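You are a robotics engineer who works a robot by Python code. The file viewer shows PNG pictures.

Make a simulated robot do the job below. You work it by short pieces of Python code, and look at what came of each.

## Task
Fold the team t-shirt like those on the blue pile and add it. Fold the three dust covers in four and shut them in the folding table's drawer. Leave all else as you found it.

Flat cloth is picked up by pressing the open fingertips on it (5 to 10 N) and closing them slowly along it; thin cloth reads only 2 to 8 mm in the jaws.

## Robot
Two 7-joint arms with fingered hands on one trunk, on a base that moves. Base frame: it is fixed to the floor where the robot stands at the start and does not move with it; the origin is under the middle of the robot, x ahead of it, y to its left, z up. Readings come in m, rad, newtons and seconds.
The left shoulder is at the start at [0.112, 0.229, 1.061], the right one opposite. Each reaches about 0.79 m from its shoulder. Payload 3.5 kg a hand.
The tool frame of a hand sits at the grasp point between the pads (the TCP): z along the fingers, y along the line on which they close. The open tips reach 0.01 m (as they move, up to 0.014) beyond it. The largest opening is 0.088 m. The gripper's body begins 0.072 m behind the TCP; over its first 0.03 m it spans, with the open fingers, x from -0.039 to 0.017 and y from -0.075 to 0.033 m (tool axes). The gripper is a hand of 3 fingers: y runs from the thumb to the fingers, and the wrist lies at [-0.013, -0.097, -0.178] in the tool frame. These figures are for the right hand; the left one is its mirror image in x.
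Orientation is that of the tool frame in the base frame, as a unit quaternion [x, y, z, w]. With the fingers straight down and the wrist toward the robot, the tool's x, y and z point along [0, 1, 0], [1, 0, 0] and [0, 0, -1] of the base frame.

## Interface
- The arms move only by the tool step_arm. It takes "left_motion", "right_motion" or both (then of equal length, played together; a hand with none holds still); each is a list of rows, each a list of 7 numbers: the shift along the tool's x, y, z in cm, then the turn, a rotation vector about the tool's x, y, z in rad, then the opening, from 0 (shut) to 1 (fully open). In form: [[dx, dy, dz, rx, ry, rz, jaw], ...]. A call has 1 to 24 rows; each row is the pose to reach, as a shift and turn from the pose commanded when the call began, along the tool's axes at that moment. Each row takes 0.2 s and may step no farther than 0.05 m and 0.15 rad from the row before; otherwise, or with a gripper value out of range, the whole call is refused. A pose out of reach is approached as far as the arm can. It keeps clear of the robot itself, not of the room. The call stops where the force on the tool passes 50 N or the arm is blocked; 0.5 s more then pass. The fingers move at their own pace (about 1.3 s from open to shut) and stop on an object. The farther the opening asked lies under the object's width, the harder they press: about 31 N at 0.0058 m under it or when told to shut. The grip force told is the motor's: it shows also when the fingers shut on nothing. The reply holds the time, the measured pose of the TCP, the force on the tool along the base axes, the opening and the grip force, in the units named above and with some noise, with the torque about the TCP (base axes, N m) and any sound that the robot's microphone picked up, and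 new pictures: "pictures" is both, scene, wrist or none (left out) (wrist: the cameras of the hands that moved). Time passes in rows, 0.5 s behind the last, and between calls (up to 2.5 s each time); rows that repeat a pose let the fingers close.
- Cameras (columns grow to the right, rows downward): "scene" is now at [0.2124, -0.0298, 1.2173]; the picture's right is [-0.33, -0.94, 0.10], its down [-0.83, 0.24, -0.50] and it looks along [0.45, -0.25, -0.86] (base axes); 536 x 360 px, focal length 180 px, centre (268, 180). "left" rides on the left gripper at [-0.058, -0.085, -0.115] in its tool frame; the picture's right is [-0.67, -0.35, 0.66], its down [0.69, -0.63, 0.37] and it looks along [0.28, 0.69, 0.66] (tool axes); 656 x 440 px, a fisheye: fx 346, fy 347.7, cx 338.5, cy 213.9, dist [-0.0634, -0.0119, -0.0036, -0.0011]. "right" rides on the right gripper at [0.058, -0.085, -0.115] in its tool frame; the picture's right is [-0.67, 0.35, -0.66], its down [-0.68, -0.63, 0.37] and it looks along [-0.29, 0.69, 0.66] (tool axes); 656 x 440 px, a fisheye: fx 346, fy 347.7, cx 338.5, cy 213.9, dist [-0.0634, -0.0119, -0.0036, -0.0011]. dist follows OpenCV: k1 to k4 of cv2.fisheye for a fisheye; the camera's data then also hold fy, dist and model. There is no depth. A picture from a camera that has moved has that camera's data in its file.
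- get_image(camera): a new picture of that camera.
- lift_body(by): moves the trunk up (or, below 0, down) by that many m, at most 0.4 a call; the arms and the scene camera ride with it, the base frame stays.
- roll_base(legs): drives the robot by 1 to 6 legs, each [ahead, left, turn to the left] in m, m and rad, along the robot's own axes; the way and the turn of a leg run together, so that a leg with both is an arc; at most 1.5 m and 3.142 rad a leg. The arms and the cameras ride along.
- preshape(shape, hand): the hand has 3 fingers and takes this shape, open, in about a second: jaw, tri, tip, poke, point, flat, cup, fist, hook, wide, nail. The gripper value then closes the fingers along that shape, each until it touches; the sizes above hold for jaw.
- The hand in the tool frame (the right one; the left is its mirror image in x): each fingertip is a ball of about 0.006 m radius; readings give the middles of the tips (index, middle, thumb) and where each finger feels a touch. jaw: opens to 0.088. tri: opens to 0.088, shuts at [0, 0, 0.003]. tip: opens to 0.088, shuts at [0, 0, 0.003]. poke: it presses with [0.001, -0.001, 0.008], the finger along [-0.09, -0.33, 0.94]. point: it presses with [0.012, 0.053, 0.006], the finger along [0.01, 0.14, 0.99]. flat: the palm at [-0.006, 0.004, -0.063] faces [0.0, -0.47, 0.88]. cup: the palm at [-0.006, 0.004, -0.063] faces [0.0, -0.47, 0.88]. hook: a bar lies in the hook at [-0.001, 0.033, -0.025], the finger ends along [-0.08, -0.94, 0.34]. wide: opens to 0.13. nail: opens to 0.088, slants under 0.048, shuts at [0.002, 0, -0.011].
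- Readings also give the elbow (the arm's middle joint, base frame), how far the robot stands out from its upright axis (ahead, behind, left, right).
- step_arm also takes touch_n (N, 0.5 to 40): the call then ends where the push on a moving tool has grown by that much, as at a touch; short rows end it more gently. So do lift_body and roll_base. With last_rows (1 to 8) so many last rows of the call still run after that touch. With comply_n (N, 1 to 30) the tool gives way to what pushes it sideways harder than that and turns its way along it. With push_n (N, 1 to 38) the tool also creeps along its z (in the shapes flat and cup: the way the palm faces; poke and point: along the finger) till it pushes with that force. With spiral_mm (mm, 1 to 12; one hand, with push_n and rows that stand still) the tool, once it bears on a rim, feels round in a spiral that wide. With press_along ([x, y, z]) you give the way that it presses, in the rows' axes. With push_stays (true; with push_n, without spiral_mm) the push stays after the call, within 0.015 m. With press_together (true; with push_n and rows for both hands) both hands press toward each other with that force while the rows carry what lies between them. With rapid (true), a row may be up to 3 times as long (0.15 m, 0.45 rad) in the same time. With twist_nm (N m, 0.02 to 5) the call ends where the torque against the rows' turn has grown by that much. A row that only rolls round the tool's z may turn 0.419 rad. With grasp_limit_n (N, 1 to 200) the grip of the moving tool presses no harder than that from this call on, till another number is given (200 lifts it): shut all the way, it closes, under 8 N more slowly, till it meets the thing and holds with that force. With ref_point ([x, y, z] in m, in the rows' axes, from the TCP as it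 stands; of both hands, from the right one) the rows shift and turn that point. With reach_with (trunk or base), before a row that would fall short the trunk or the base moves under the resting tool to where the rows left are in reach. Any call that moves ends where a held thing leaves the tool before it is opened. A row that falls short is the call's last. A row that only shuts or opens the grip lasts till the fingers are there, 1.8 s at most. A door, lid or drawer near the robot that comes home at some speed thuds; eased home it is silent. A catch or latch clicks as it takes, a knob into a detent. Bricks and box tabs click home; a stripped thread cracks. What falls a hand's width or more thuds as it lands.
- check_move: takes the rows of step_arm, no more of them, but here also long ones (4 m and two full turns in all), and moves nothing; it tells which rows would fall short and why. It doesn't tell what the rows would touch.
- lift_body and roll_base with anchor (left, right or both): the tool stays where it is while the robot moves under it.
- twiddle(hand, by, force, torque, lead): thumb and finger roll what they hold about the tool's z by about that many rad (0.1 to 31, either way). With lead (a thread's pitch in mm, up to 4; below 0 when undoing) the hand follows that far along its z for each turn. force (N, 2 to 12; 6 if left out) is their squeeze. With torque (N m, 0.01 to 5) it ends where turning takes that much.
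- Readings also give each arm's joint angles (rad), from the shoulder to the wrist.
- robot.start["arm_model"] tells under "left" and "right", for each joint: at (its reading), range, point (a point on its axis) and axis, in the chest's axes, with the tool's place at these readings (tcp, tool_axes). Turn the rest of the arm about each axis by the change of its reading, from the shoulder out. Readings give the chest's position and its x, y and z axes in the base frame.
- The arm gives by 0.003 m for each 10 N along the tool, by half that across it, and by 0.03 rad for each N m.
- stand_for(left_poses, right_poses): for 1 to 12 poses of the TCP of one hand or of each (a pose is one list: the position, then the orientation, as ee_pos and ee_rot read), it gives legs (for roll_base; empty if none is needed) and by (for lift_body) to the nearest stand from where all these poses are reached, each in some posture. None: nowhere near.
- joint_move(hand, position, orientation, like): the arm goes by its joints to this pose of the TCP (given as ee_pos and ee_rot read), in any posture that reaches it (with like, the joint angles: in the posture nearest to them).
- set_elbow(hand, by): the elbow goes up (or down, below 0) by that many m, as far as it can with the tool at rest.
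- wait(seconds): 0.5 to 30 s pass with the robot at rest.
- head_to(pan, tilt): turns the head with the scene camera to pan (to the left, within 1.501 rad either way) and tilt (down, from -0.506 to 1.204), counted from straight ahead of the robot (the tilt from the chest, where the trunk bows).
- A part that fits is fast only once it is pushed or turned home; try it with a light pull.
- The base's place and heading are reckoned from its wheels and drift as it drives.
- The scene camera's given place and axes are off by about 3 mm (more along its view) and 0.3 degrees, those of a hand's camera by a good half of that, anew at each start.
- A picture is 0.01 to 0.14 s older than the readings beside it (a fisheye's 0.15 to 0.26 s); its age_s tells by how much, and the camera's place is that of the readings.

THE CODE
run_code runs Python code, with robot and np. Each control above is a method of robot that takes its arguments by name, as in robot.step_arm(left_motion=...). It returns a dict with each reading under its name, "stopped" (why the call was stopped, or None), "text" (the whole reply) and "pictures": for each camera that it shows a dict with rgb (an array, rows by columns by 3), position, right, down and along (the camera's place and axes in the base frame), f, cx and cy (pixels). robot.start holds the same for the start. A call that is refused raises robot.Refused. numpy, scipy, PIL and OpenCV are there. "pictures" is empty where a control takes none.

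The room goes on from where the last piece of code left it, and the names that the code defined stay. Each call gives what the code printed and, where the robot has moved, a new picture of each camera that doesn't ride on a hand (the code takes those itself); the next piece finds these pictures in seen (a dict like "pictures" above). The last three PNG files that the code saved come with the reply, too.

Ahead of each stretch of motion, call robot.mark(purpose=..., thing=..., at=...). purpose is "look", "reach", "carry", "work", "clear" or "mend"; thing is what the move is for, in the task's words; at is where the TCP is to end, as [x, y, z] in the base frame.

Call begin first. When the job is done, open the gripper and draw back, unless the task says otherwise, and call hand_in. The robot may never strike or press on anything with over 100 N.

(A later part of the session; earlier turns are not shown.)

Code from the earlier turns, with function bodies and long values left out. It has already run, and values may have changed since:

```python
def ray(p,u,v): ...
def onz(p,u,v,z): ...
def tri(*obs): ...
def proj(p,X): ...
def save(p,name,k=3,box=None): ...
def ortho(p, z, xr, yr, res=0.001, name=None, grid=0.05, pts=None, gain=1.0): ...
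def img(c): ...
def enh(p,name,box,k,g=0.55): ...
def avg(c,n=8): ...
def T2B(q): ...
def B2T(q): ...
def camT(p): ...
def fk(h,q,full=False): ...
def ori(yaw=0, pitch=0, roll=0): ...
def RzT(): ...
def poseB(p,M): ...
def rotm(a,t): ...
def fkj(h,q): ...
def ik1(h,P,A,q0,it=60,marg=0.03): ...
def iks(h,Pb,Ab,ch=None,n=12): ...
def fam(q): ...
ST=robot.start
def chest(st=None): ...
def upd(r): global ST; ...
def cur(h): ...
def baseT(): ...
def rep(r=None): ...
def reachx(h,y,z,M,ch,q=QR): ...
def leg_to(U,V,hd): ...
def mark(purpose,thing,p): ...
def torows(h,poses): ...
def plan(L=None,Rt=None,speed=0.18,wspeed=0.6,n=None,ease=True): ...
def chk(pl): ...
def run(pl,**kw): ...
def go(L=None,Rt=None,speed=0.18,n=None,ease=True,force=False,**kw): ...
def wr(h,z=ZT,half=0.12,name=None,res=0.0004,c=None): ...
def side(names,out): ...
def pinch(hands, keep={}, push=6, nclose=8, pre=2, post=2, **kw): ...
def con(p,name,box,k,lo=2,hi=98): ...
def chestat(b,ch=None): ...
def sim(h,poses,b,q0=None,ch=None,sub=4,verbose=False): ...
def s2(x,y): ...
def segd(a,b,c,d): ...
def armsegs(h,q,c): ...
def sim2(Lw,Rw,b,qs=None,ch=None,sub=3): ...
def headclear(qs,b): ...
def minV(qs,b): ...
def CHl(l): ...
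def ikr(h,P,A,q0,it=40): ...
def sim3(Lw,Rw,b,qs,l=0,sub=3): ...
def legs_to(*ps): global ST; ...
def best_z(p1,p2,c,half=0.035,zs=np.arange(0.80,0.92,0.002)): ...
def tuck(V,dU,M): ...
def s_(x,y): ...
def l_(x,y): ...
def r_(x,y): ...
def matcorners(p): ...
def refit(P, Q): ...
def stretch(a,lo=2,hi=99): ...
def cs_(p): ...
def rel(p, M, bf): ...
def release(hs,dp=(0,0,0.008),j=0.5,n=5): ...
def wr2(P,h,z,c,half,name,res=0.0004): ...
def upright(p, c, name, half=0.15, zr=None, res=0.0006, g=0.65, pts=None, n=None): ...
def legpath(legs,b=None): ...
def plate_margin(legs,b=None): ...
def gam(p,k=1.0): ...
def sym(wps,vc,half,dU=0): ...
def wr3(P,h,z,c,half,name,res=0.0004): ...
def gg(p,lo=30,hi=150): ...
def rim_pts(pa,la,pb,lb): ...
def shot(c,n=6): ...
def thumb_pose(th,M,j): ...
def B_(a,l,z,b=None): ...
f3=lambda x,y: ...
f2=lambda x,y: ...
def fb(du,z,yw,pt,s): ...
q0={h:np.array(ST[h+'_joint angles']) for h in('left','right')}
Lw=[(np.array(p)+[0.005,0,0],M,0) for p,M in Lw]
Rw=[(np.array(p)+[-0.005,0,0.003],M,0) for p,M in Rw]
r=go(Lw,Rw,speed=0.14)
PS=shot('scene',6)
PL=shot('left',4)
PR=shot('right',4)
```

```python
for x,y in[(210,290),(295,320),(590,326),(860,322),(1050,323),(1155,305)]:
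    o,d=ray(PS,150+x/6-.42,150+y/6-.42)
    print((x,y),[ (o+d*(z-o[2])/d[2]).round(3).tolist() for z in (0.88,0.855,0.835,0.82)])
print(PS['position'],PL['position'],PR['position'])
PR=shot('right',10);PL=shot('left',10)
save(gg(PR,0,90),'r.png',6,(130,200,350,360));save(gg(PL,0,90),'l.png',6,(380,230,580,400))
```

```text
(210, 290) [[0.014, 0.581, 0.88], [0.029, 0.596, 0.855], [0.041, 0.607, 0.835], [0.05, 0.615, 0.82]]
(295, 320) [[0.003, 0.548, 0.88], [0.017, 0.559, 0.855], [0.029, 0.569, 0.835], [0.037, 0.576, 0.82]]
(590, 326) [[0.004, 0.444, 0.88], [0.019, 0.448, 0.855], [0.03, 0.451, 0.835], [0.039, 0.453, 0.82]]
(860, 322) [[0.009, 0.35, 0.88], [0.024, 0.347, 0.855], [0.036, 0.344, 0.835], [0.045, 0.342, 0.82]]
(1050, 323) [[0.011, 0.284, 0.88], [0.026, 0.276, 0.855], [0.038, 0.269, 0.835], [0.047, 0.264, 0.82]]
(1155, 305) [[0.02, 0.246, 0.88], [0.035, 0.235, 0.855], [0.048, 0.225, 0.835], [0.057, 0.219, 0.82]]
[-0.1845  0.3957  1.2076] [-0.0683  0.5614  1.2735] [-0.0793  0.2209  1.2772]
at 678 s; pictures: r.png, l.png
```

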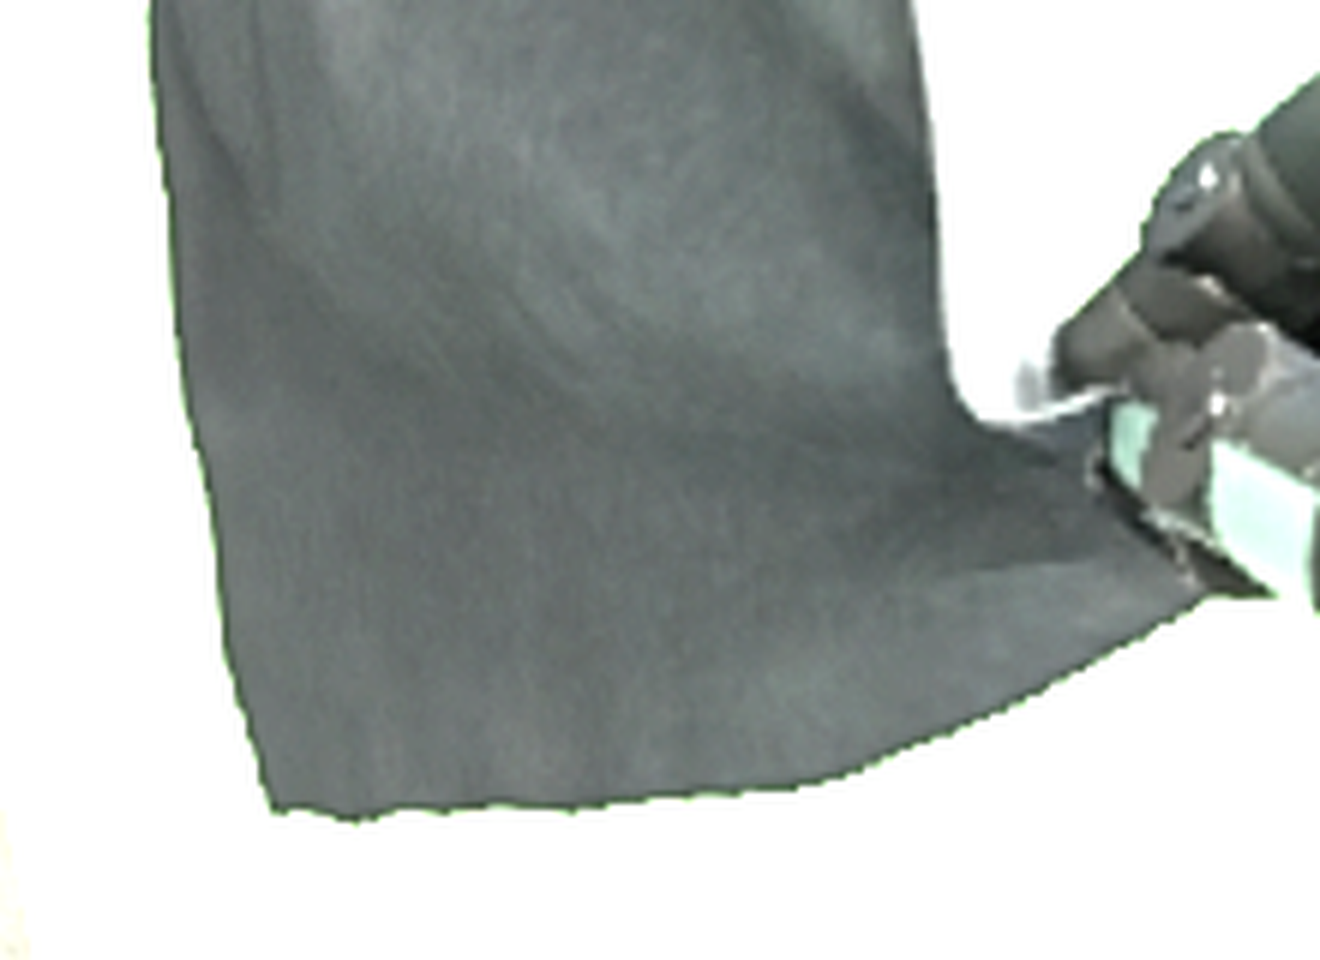

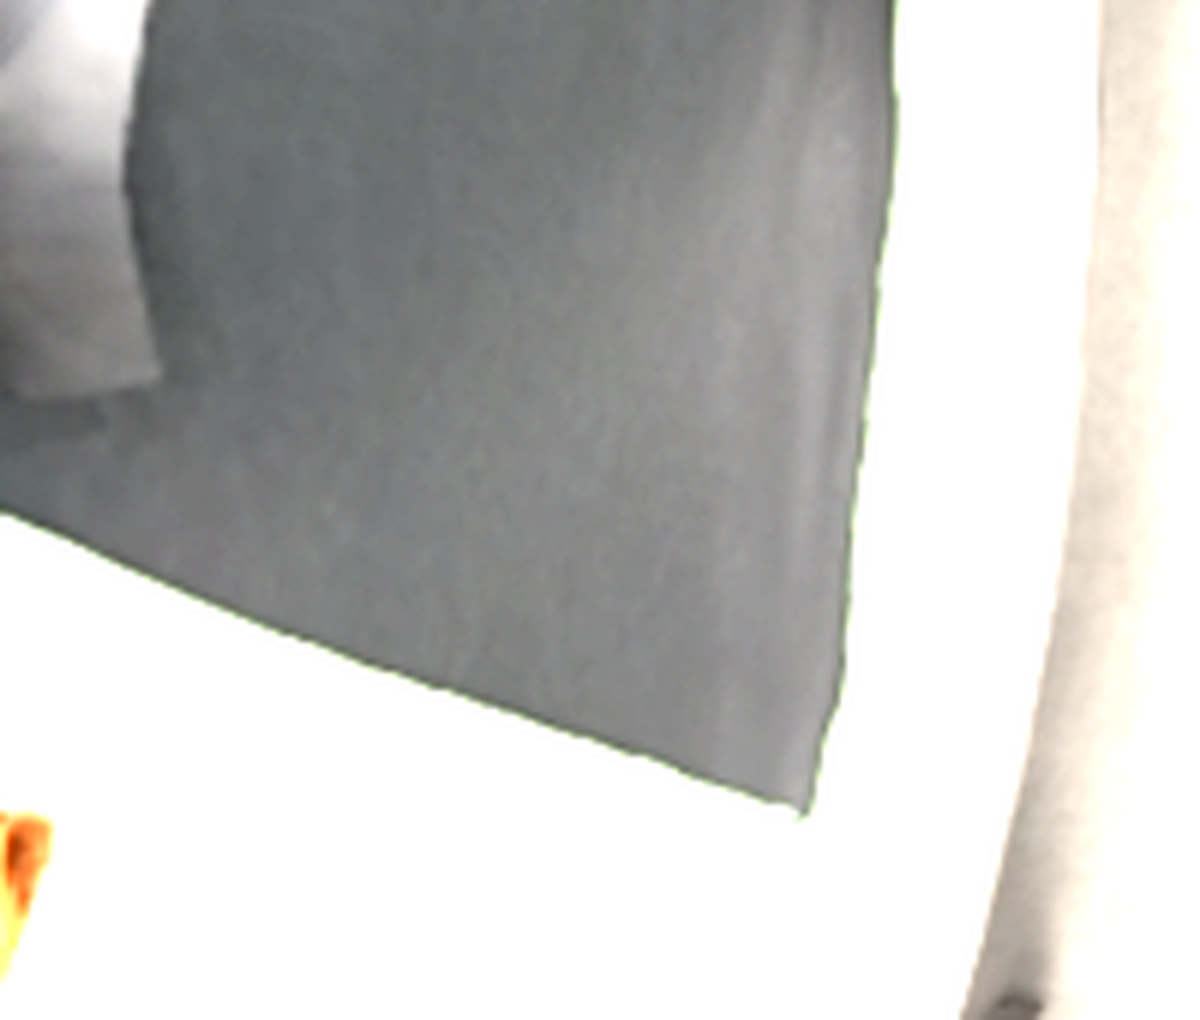

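```python
q0={h:np.array(ST[h+'_joint angles']) for h in('left','right')}
Lw,Rw=sym([(-0.058,1.15,47,-6),(-0.06,1.08,47,-6),(0.04,1.062,45,-2),(0.15,1.025,43,2),(0.25,0.955,39,8),(0.315,0.90,34,15)],0.385,0.1485)
Lw=[(np.array(p)+[0.003,0,-0.003],M,0) for p,M in Lw];Rw=[(np.array(p)+[-0.003,0,0.003],M,0) for p,M in Rw]
print(sim3([cur('left')]+Lw,[cur('right')]+Rw,baseT(),q0,-0.022)[0])
mark('work','grey dust cover',Rw[-1][0])
r=go(Lw,Rw,speed=0.11);rep(r)
PS=shot('scene',6);PL=shot('left',4);PR=shot('right',4)
ortho(gg(PS,10,220),0.803,(-0.05,0.45),(0.1,0.7),res=0.0006,name='s.png')
save(gg(PR,5,200),'r.png',1.5);save(gg(PL,5,200),'l.png',1.5)
```

```text
{'err': 0.004, 'clear': 0.222, 'el': 0.98, 'head': 0.074, 'minV': -0.15}
t 685.2 stopped: None | base [-0.423  0.385  1.789]
  left [0.3219 0.5347 0.8999] yaw -34 z [ 0.22 -0.15 -0.97] F [-0.2, -0.7, 1.1] open 0.0 grip 30.8 q [ 1.51  0.79 -0.74  1.2   1.54 -1.11  0.3 ] el [-0.04  0.75  0.98]
  right [0.3151 0.2358 0.9022] yaw 34 z [ 0.22  0.14 -0.97] F [0.2, -0.9, -0.6] open 0.0015 grip 30.6 q [ 1.45  0.98 -0.77  1.36  1.57 -1.07  0.38] el [-0.04  0.    0.98]
  >> left joints allow a turn about the tool's z of: [0.698, -1.92]
  >> right joints allow a turn about the tool's z of: [2.269, -1.047]
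at 692 s; pictures: scene, s.png, r.png, l.png
```

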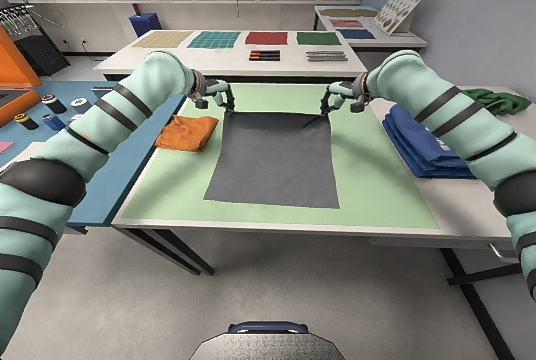

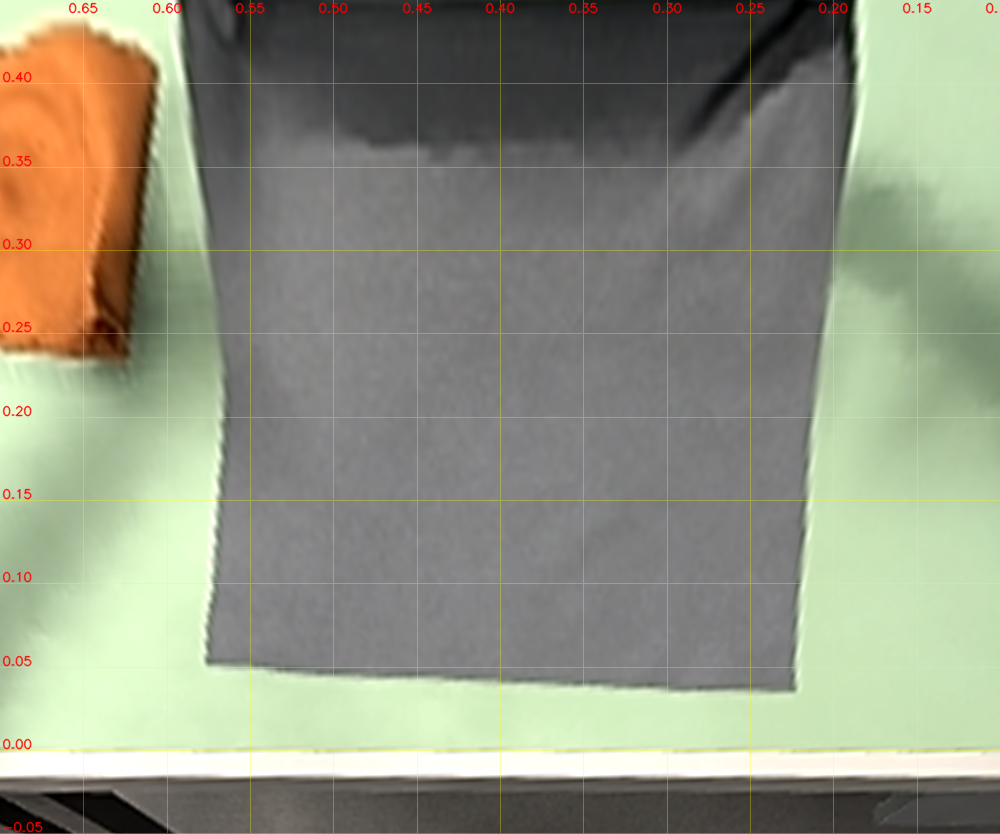

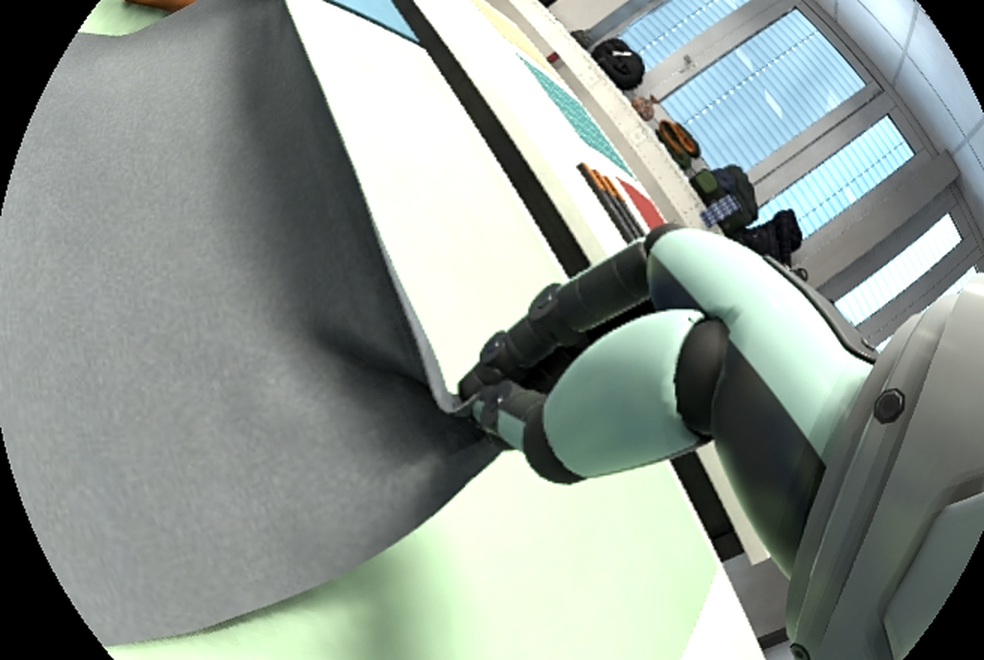

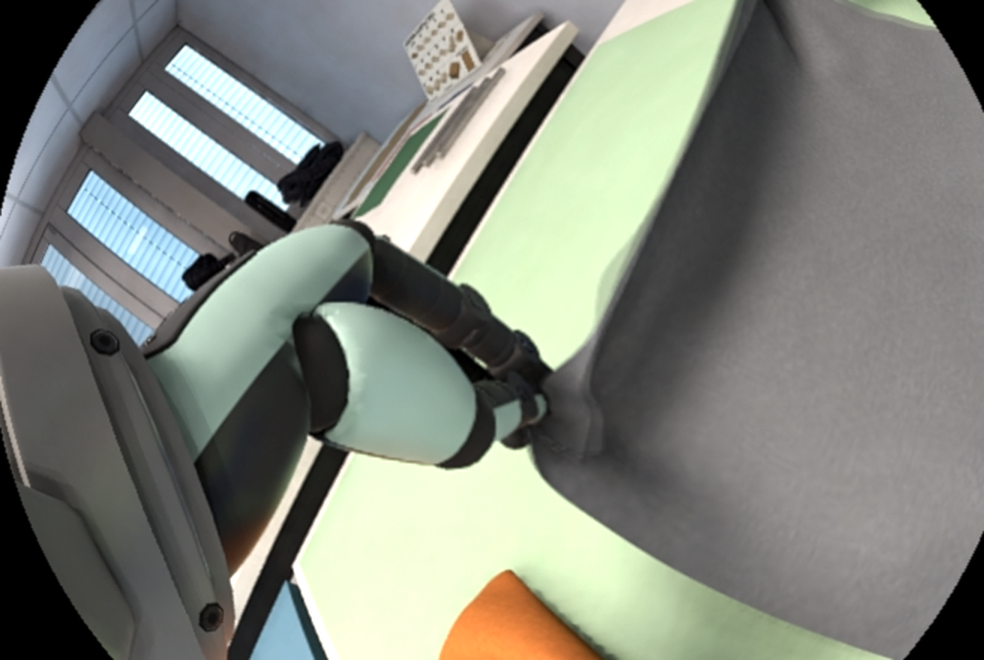

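```python
print(ST['left_fingertips'],ST['right_fingertips'])
q0={h:np.array(ST[h+'_joint angles']) for h in('left','right')}
TL=np.array([0.073,0.547,0.826]);TR=np.array([0.047,0.249,0.826])
W=[fb(0.185,0.935,36,13,0.009),fb(0.09,0.915,40,11,0.005),fb(0.022,0.862,43,10,0.001),fb(0.001,0.826,43,10,0)]
Lw=[w[0] for w in W];Rw=[w[1] for w in W]
print(sim3([cur('left')]+Lw,[cur('right')]+Rw,baseT(),q0,-0.022))
mark('work','grey dust cover',TR)
r=go(Lw,Rw,speed=0.11);rep(r)
PS=shot('scene',6);PL=shot('left',4);PR=shot('right',4)
ortho(gg(PS,10,220),0.806,(-0.03,0.32),(0.15,0.65),res=0.0005,name='s.png')
wr3(gg(PL,10,200),'left',0.806,(0.08,0.54),0.07,'l.png',res=0.00025);wr3(gg(PR,10,200),'right',0.806,(0.06,0.26),0.07,'r.png',res=0.00025)
```

```text
[[-0.0063, 0.008, 0.0045], [0.0085, 0.0015, 0.0019], [-0.0018, 0.0035, 0.0002]] [[0.0058, 0.0067, 0.0025], [-0.0087, -0.0007, -0.001], [0.001, 0.0028, -0.0014]]
({'err': 0.0, 'clear': 0.239, 'el': 0.98, 'head': 0.232, 'minV': -0.17}, {'left': array([ 1.1818,  1.4026, -0.8569,  2.2653,  1.4096, -0.9157,  0.7055]), 'right': array([ 1.1382,  1.4483, -0.8401,  2.4483,  1.2154, -1.0348,  1.0819])})
t 695.6 stopped: None | base [-0.423  0.385  1.789]
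  left [0.0726 0.545  0.8236] yaw -45 z [ 0.12 -0.13 -0.98] F [0.0, -0.1, 0.1] open 0.0 grip 31.3 q [ 0.99  1.25 -0.65  2.25  1.41 -1.08  0.69] el [-0.17  0.88  0.95]
  right [0.0464 0.251  0.8273] yaw 41 z [ 0.13  0.12 -0.98] F [0.9, 0.6, 0.2] open 0.0014 grip 30.9 q [ 1.01  1.42 -0.74  2.45  1.21 -1.06  1.05] el [-0.15 -0.11  0.99]
  >> left joints allow a turn about the tool's z of: [4.712, -1.396]
  >> right joints allow a turn about the tool's z of: [0.349, -5.061]
at 696 s; pictures: scene, s.png, l.png, r.png
```

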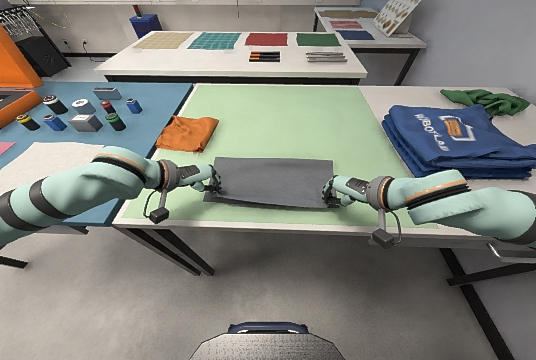

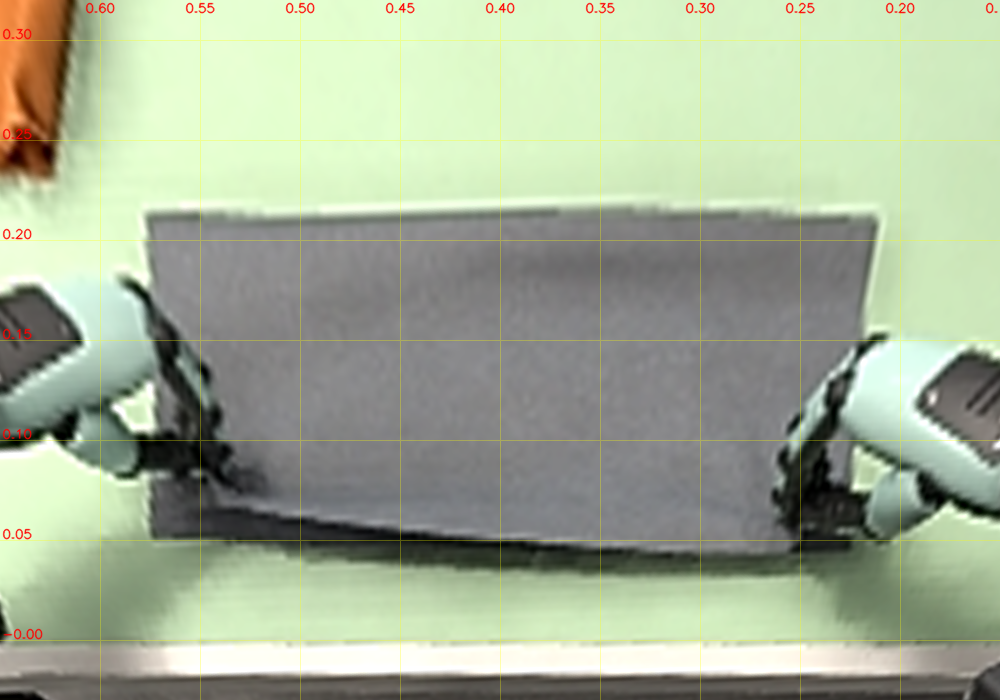

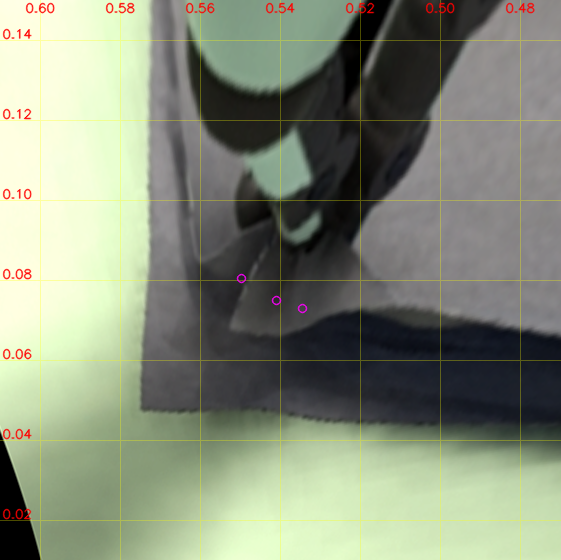

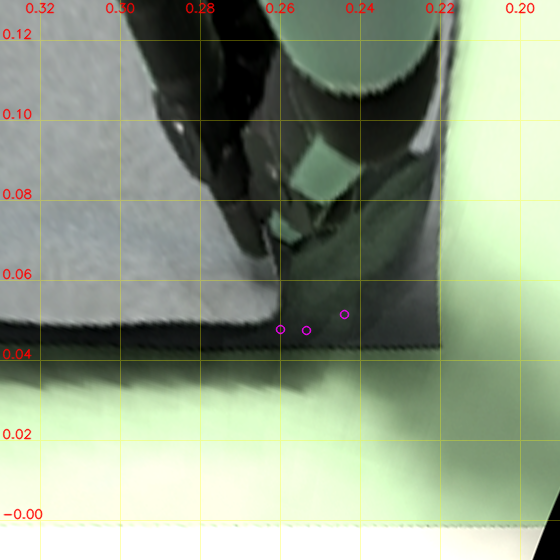

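```python
pL,ML=cur('left');pR,MR=cur('right')
mark('work','grey dust cover',pR+[0.005,0,-0.007])
r=go([(pL+[-0.003,0.002,-0.004],ML,0)],[(pR+[0.005,0.0,-0.007],MR,0)],speed=0.03,n=2,ease=False)
mark('clear','grey dust cover',pR+[0.005,0,0.06])
r=release(['left','right'],j=0.5,n=6);rep(r);print(ST['left_fingertips'],ST['right_fingertips'])
PS=shot('scene',4);PL=shot('left',3);PR=shot('right',3)
ortho(gg(PS,10,220),0.806,(-0.03,0.32),(0.15,0.65),res=0.0005,name='s.png')
wr3(gg(PL,10,200),'left',0.806,(0.08,0.54),0.07,'l.png',res=0.00025);wr3(gg(PR,10,200),'right',0.806,(0.06,0.26),0.07,'r.png',res=0.00025)
```

```text
t 698.6 stopped: None | base [-0.423  0.385  1.789]
  left [0.0692 0.5495 0.8299] yaw -45 z [ 0.12 -0.13 -0.98] F [0.0, -0.1, 0.0] open 0.0411 grip 0.1 q [ 0.99  1.28 -0.64  2.26  1.43 -1.07  0.68] el [-0.17  0.89  0.96]
  right [0.0532 0.2518 0.8283] yaw 41 z [ 0.13  0.12 -0.98] F [0.0, -0.4, 0.0] open 0.0425 grip 0.1 q [ 1.02  1.42 -0.75  2.42  1.22 -1.05  1.03] el [-0.15 -0.11  0.99]
  >> left joints allow a turn about the tool's z of: [4.712, -1.396]
  >> right joints allow a turn about the tool's z of: [1.047, -4.887]
[[-0.0056, 0.0283, 0.0032], [0.0093, 0.0274, 0.0032], [0.0005, -0.028, 0.0028]] [[0.0057, 0.0284, 0.0027], [-0.0093, 0.0282, 0.0035], [-0.0001, -0.0275, 0.0031]]
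at 699 s; pictures: scene, s.png, l.png, r.png
```

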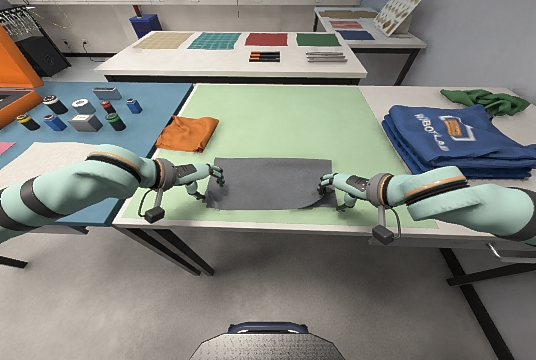

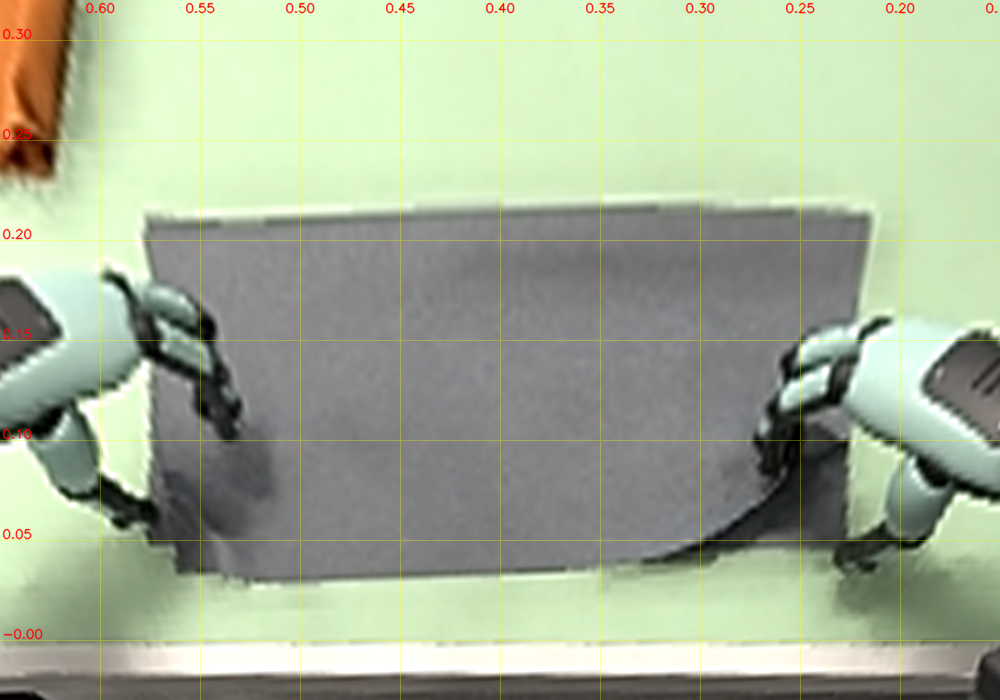

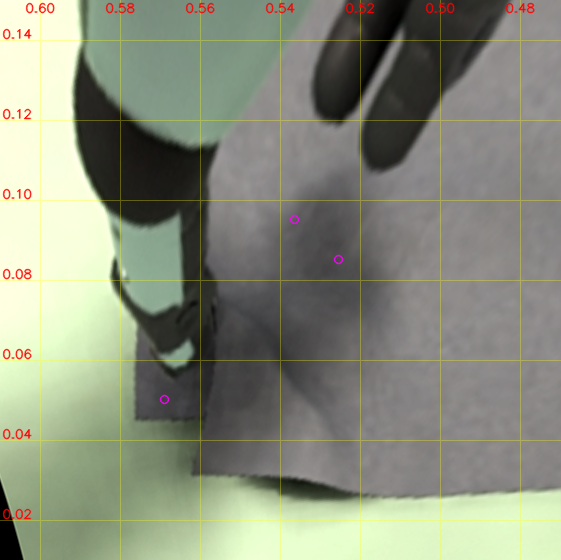

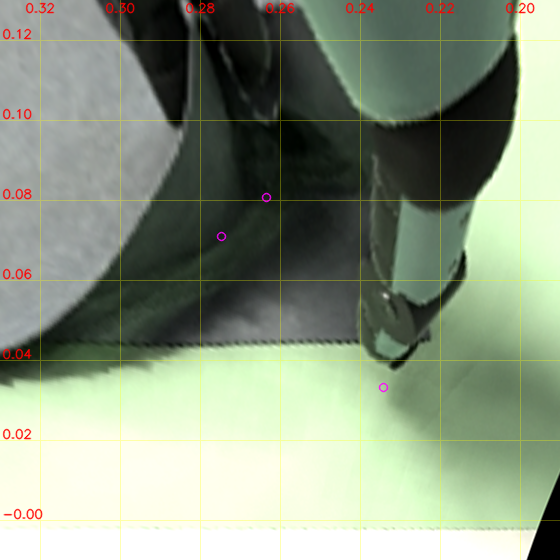

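```python
PR=shot('right',6);save(gg(PR,5,170),'r.png',4,(170,130,450,380));PS=shot('scene',10);save(gg(PS,5,170),'s.png',12,(295,160,375,220))
```

```text
at 699 s; pictures: r.png, s.png
```

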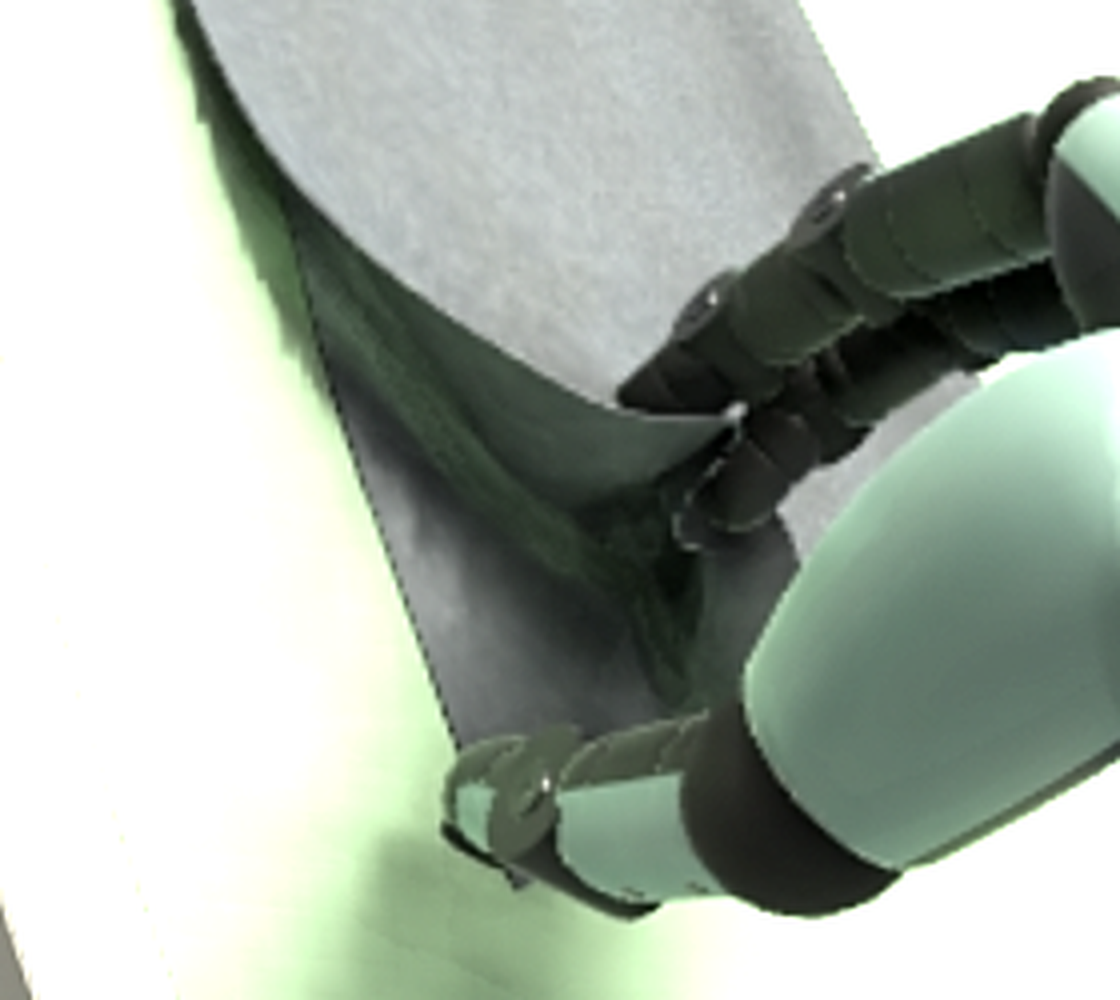

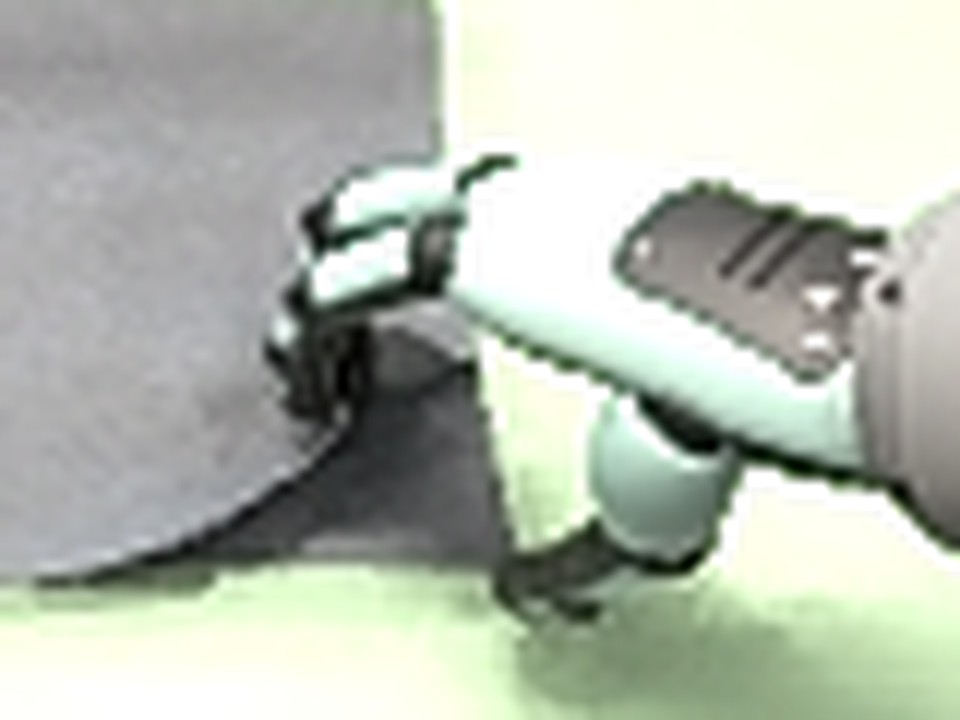

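```python
pR,MR=cur('right');f0=pR+MR@np.array([-0.002,0.028,0.003]);print(f0)
M1=ori(48,2);f1=np.array([0.038,0.226,0.817]);p1=f1-M1@np.array([-0.002,0.028,0.003]);print(p1)
mark('mend','grey dust cover',p1)
pL,ML=cur('left')
r=go([(pL+[0.005,-0.005,0.045],ori(-52,6),0.5)],[(p1,M1,0.5)],speed=0.05);rep(r)
PR=shot('right',4);save(gg(PR,5,170),'r.png',4,(170,130,450,380));PS=shot('scene',6);ortho(gg(PS,10,220),0.806,(-0.03,0.32),(0.15,0.65),res=0.0005,name='s.png');
```

```text
[0.0757 0.2687 0.8303]
[0.0177 0.2065 0.819 ]
t 700.5 stopped: None | base [-0.423  0.385  1.789]
  left [0.0755 0.5439 0.8737] yaw -52 z [ 0.07 -0.08 -0.99] F [0.1, -0.1, 0.2] open 0.0426 grip 0.1 q [ 1.18  1.28 -0.66  2.18  1.74 -1.2   0.55] el [-0.15  0.88  0.99]
  right [0.0175 0.2048 0.8206] yaw 48 z [ 0.02  0.02 -1.  ] F [-1.0, 0.3, 0.6] open 0.0426 grip 0.1 q [ 0.99  1.63 -0.75  2.45  1.51 -0.93  0.7 ] el [-0.19 -0.13  1.04]
  >> left joints allow a turn about the tool's z of: [1.571, -1.571]
  >> right joints allow a turn about the tool's z of: [0.175, -2.094]
at 700 s; pictures: scene, r.png, s.png
```

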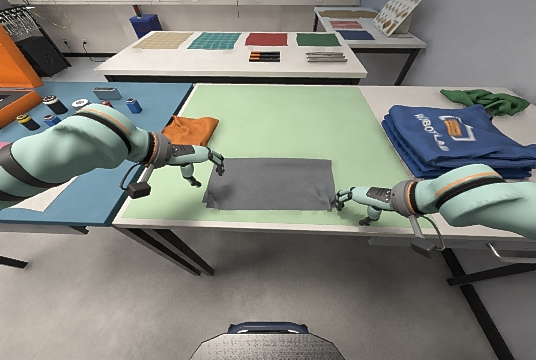

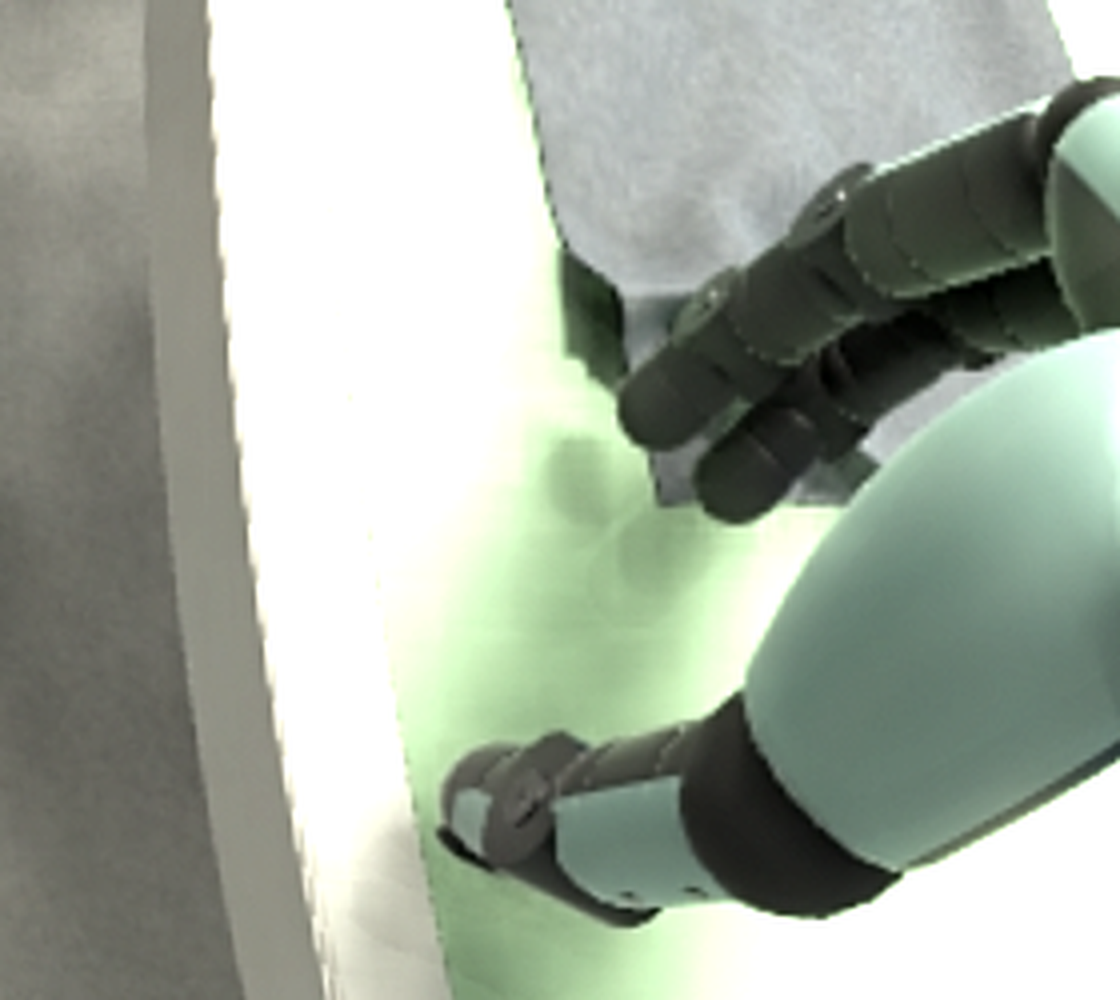

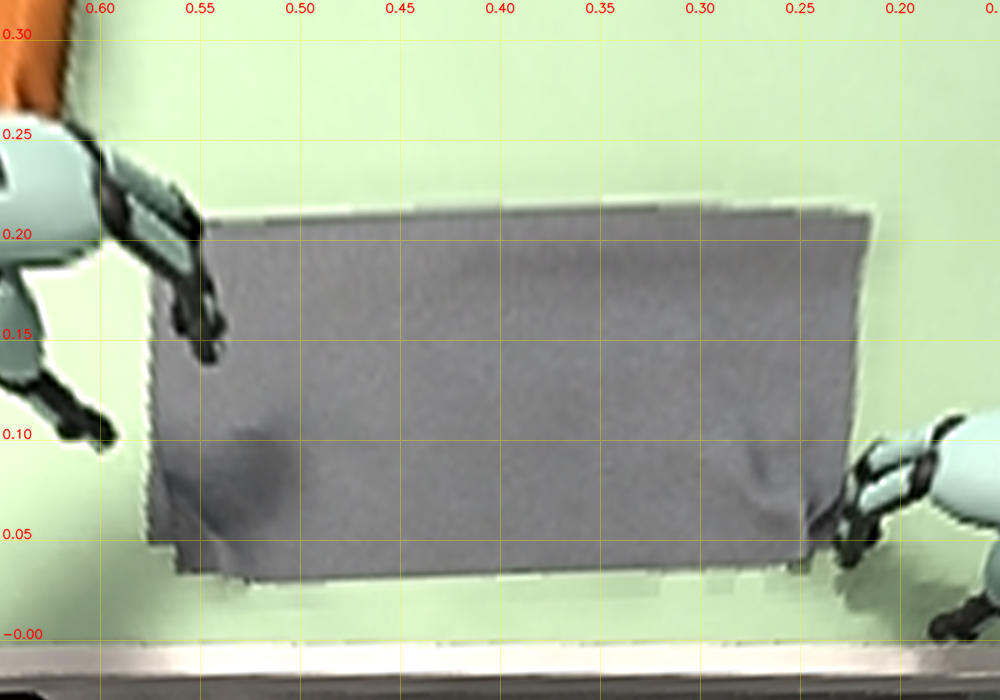

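```python
q0={h:np.array(ST[h+'_joint angles']) for h in('left','right')}
def f2path(un,uf,vr,vl):
    vm=(vr+vl)/2
    Lw=[([un,vr+0.01,0.86],ori(-92,0)),([un,vr+0.01,0.815],ori(-92,-5)),([un,vr+0.05,0.89],ori(-92,3)),([un,vm,0.945],ori(-92,12)),([un,vl-0.07,0.89],ori(-92,22)),([un,vl-0.025,0.825],ori(-92,28))]
    Rw=[([uf,vr+0.01,0.86],ori(80,0)),([uf,vr+0.01,0.815],ori(80,5)),([uf,vr+0.05,0.89],ori(78,0)),([uf,vm,0.945],ori(75,-8,-5)),([uf,vl-0.07,0.89],ori(72,-15,-10)),([uf,vl-0.025,0.825],ori(70,-20,-15))]
    return [(np.array(p),M) for p,M in Lw],[(np.array(p),M) for p,M in Rw]
Lw,Rw=f2path(0.062,0.19,0.22,0.575)
for b in [baseT(),(-0.47,0.345,15),(-0.46,0.345,22),(-0.48,0.36,10),(-0.45,0.32,20),(-0.5,0.385,2)]:
    L0=[(B_(0.5,0.15,0.88,b),ori(-45+b[2]))];R0=[(B_(0.5,-0.17,0.88,b),ori(45+b[2]))]
    s,q=sim3(L0+Lw,R0+Rw,b,q0,-0.022);print(np.round(b,3),s,q['left'].round(2),q['right'].round(2))
```

```text
[-0.423  0.385  1.789] {'err': 0.0, 'clear': 0.017, 'el': 0.88, 'head': 0.175, 'minV': -0.16} [ 0.84  1.04 -0.36  1.81  2.52 -1.41 -0.66] [ 1.91  0.01 -1.03  0.67  1.57 -1.59  0.28]
[-0.47   0.345 15.   ] {'err': 0.0, 'clear': 0.017, 'el': 0.88, 'head': 0.182, 'minV': -0.12} [ 1.23  0.64 -0.48  1.26  2.55 -1.79 -0.66] [ 1.84  0.22 -0.99  0.66  1.55 -1.6   0.29]
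[-0.46   0.345 22.   ] {'err': 0.0, 'clear': 0.017, 'el': 0.88, 'head': 0.123, 'minV': -0.11} [ 1.33  0.47 -0.52  1.12  2.52 -1.86 -0.67] [ 1.73  0.51 -1.04  1.07  1.62 -1.7   0.54]
[-0.48  0.36 10.  ] {'err': 0.004, 'clear': 0.017, 'el': 0.87, 'head': 0.153, 'minV': -0.13} [ 1.16  0.73 -0.45  1.34  2.54 -1.72 -0.66] [ 1.99 -0.03 -1.01  0.19  1.6  -1.44 -0.04]
[-0.45  0.32 20.  ] {'err': 0.0, 'clear': 0.017, 'el': 0.88, 'head': 0.18, 'minV': -0.13} [ 1.27  0.59 -0.5   1.21  2.58 -1.86 -0.66] [ 1.79  0.35 -1.03  0.9   1.58 -1.68  0.49]
[-0.5    0.385  2.   ] {'err': 0.039, 'clear': 0.017, 'el': 0.87, 'head': 0.146, 'minV': -0.16} [ 1.05  0.87 -0.39  1.43  2.53 -1.63 -0.66] [ 1.87 -0.04 -0.72  0.47  1.23 -1.52  0.05]
at 700 s; pictures: none, as the robot has not moved
```

```python
pR,MR=cur('right');pL,ML=cur('left')
Lw=[([0.085,0.49,0.895],ori(-62,3),0.45),([0.075,0.36,0.895],ori(-80,0),0.42),([0.066,0.243,0.86],ori(-92,-4),0.42)]
Rw=[([0.04,0.20,0.865],ori(53,2),0.45),([0.14,0.21,0.885],ori(70,3),0.42),([0.19,0.232,0.86],ori(82,5),0.42)]
print(sim3([cur('left')]+Lw,[cur('right')]+Rw,baseT(),q0,-0.022))
mark('reach','grey dust cover',[0.19,0.232,0.815])
r=go(Lw,Rw,speed=0.16);rep(r)
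PS=shot('scene',6);PL=shot('left',4);PR=shot('right',4)
save(gg(PS,5,200),'s.png',7,(195,130,390,230))
wr3(gg(PL,10,200),'left',0.806,(0.07,0.245),0.07,'l.png',res=0.0002);wr3(gg(PR,10,200),'right',0.806,(0.13,0.245),0.11,'r.png',res=0.00025)
```

```text
({'err': 0.0, 'clear': 0.041, 'el': 0.96, 'head': 0.212, 'minV': -0.19}, {'left': array([ 1.7371,  0.3161, -0.9795,  1.4135,  1.9351, -1.5201,  0.1987]), 'right': array([ 1.3734,  1.0389, -0.7137,  1.4498,  2.3118, -1.5284, -0.3362])})
t 703.6 stopped: None | base [-0.423  0.385  1.789]
  left [0.0656 0.243  0.8604] yaw -92 z [ 0.    0.07 -1.  ] F [-0.3, 0.3, -0.5] open 0.0385 grip 0.0 q [ 1.72  0.3  -1.    1.4   1.92 -1.49  0.18] el [-0.01  0.59  0.98]
  right [0.1868 0.2321 0.8588] yaw 82 z [ 0.01  0.08 -1.  ] F [-0.6, -0.5, 0.3] open 0.0375 grip 0.1 q [ 1.35  1.07 -0.76  1.47  2.33 -1.48 -0.38] el [-0.06 -0.03  0.98]
  >> left joints allow a turn about the tool's z of: [0.873, -1.745]
  >> right joints allow a turn about the tool's z of: [1.222, -0.873]
at 704 s; pictures: scene, s.png, l.png, r.png
```

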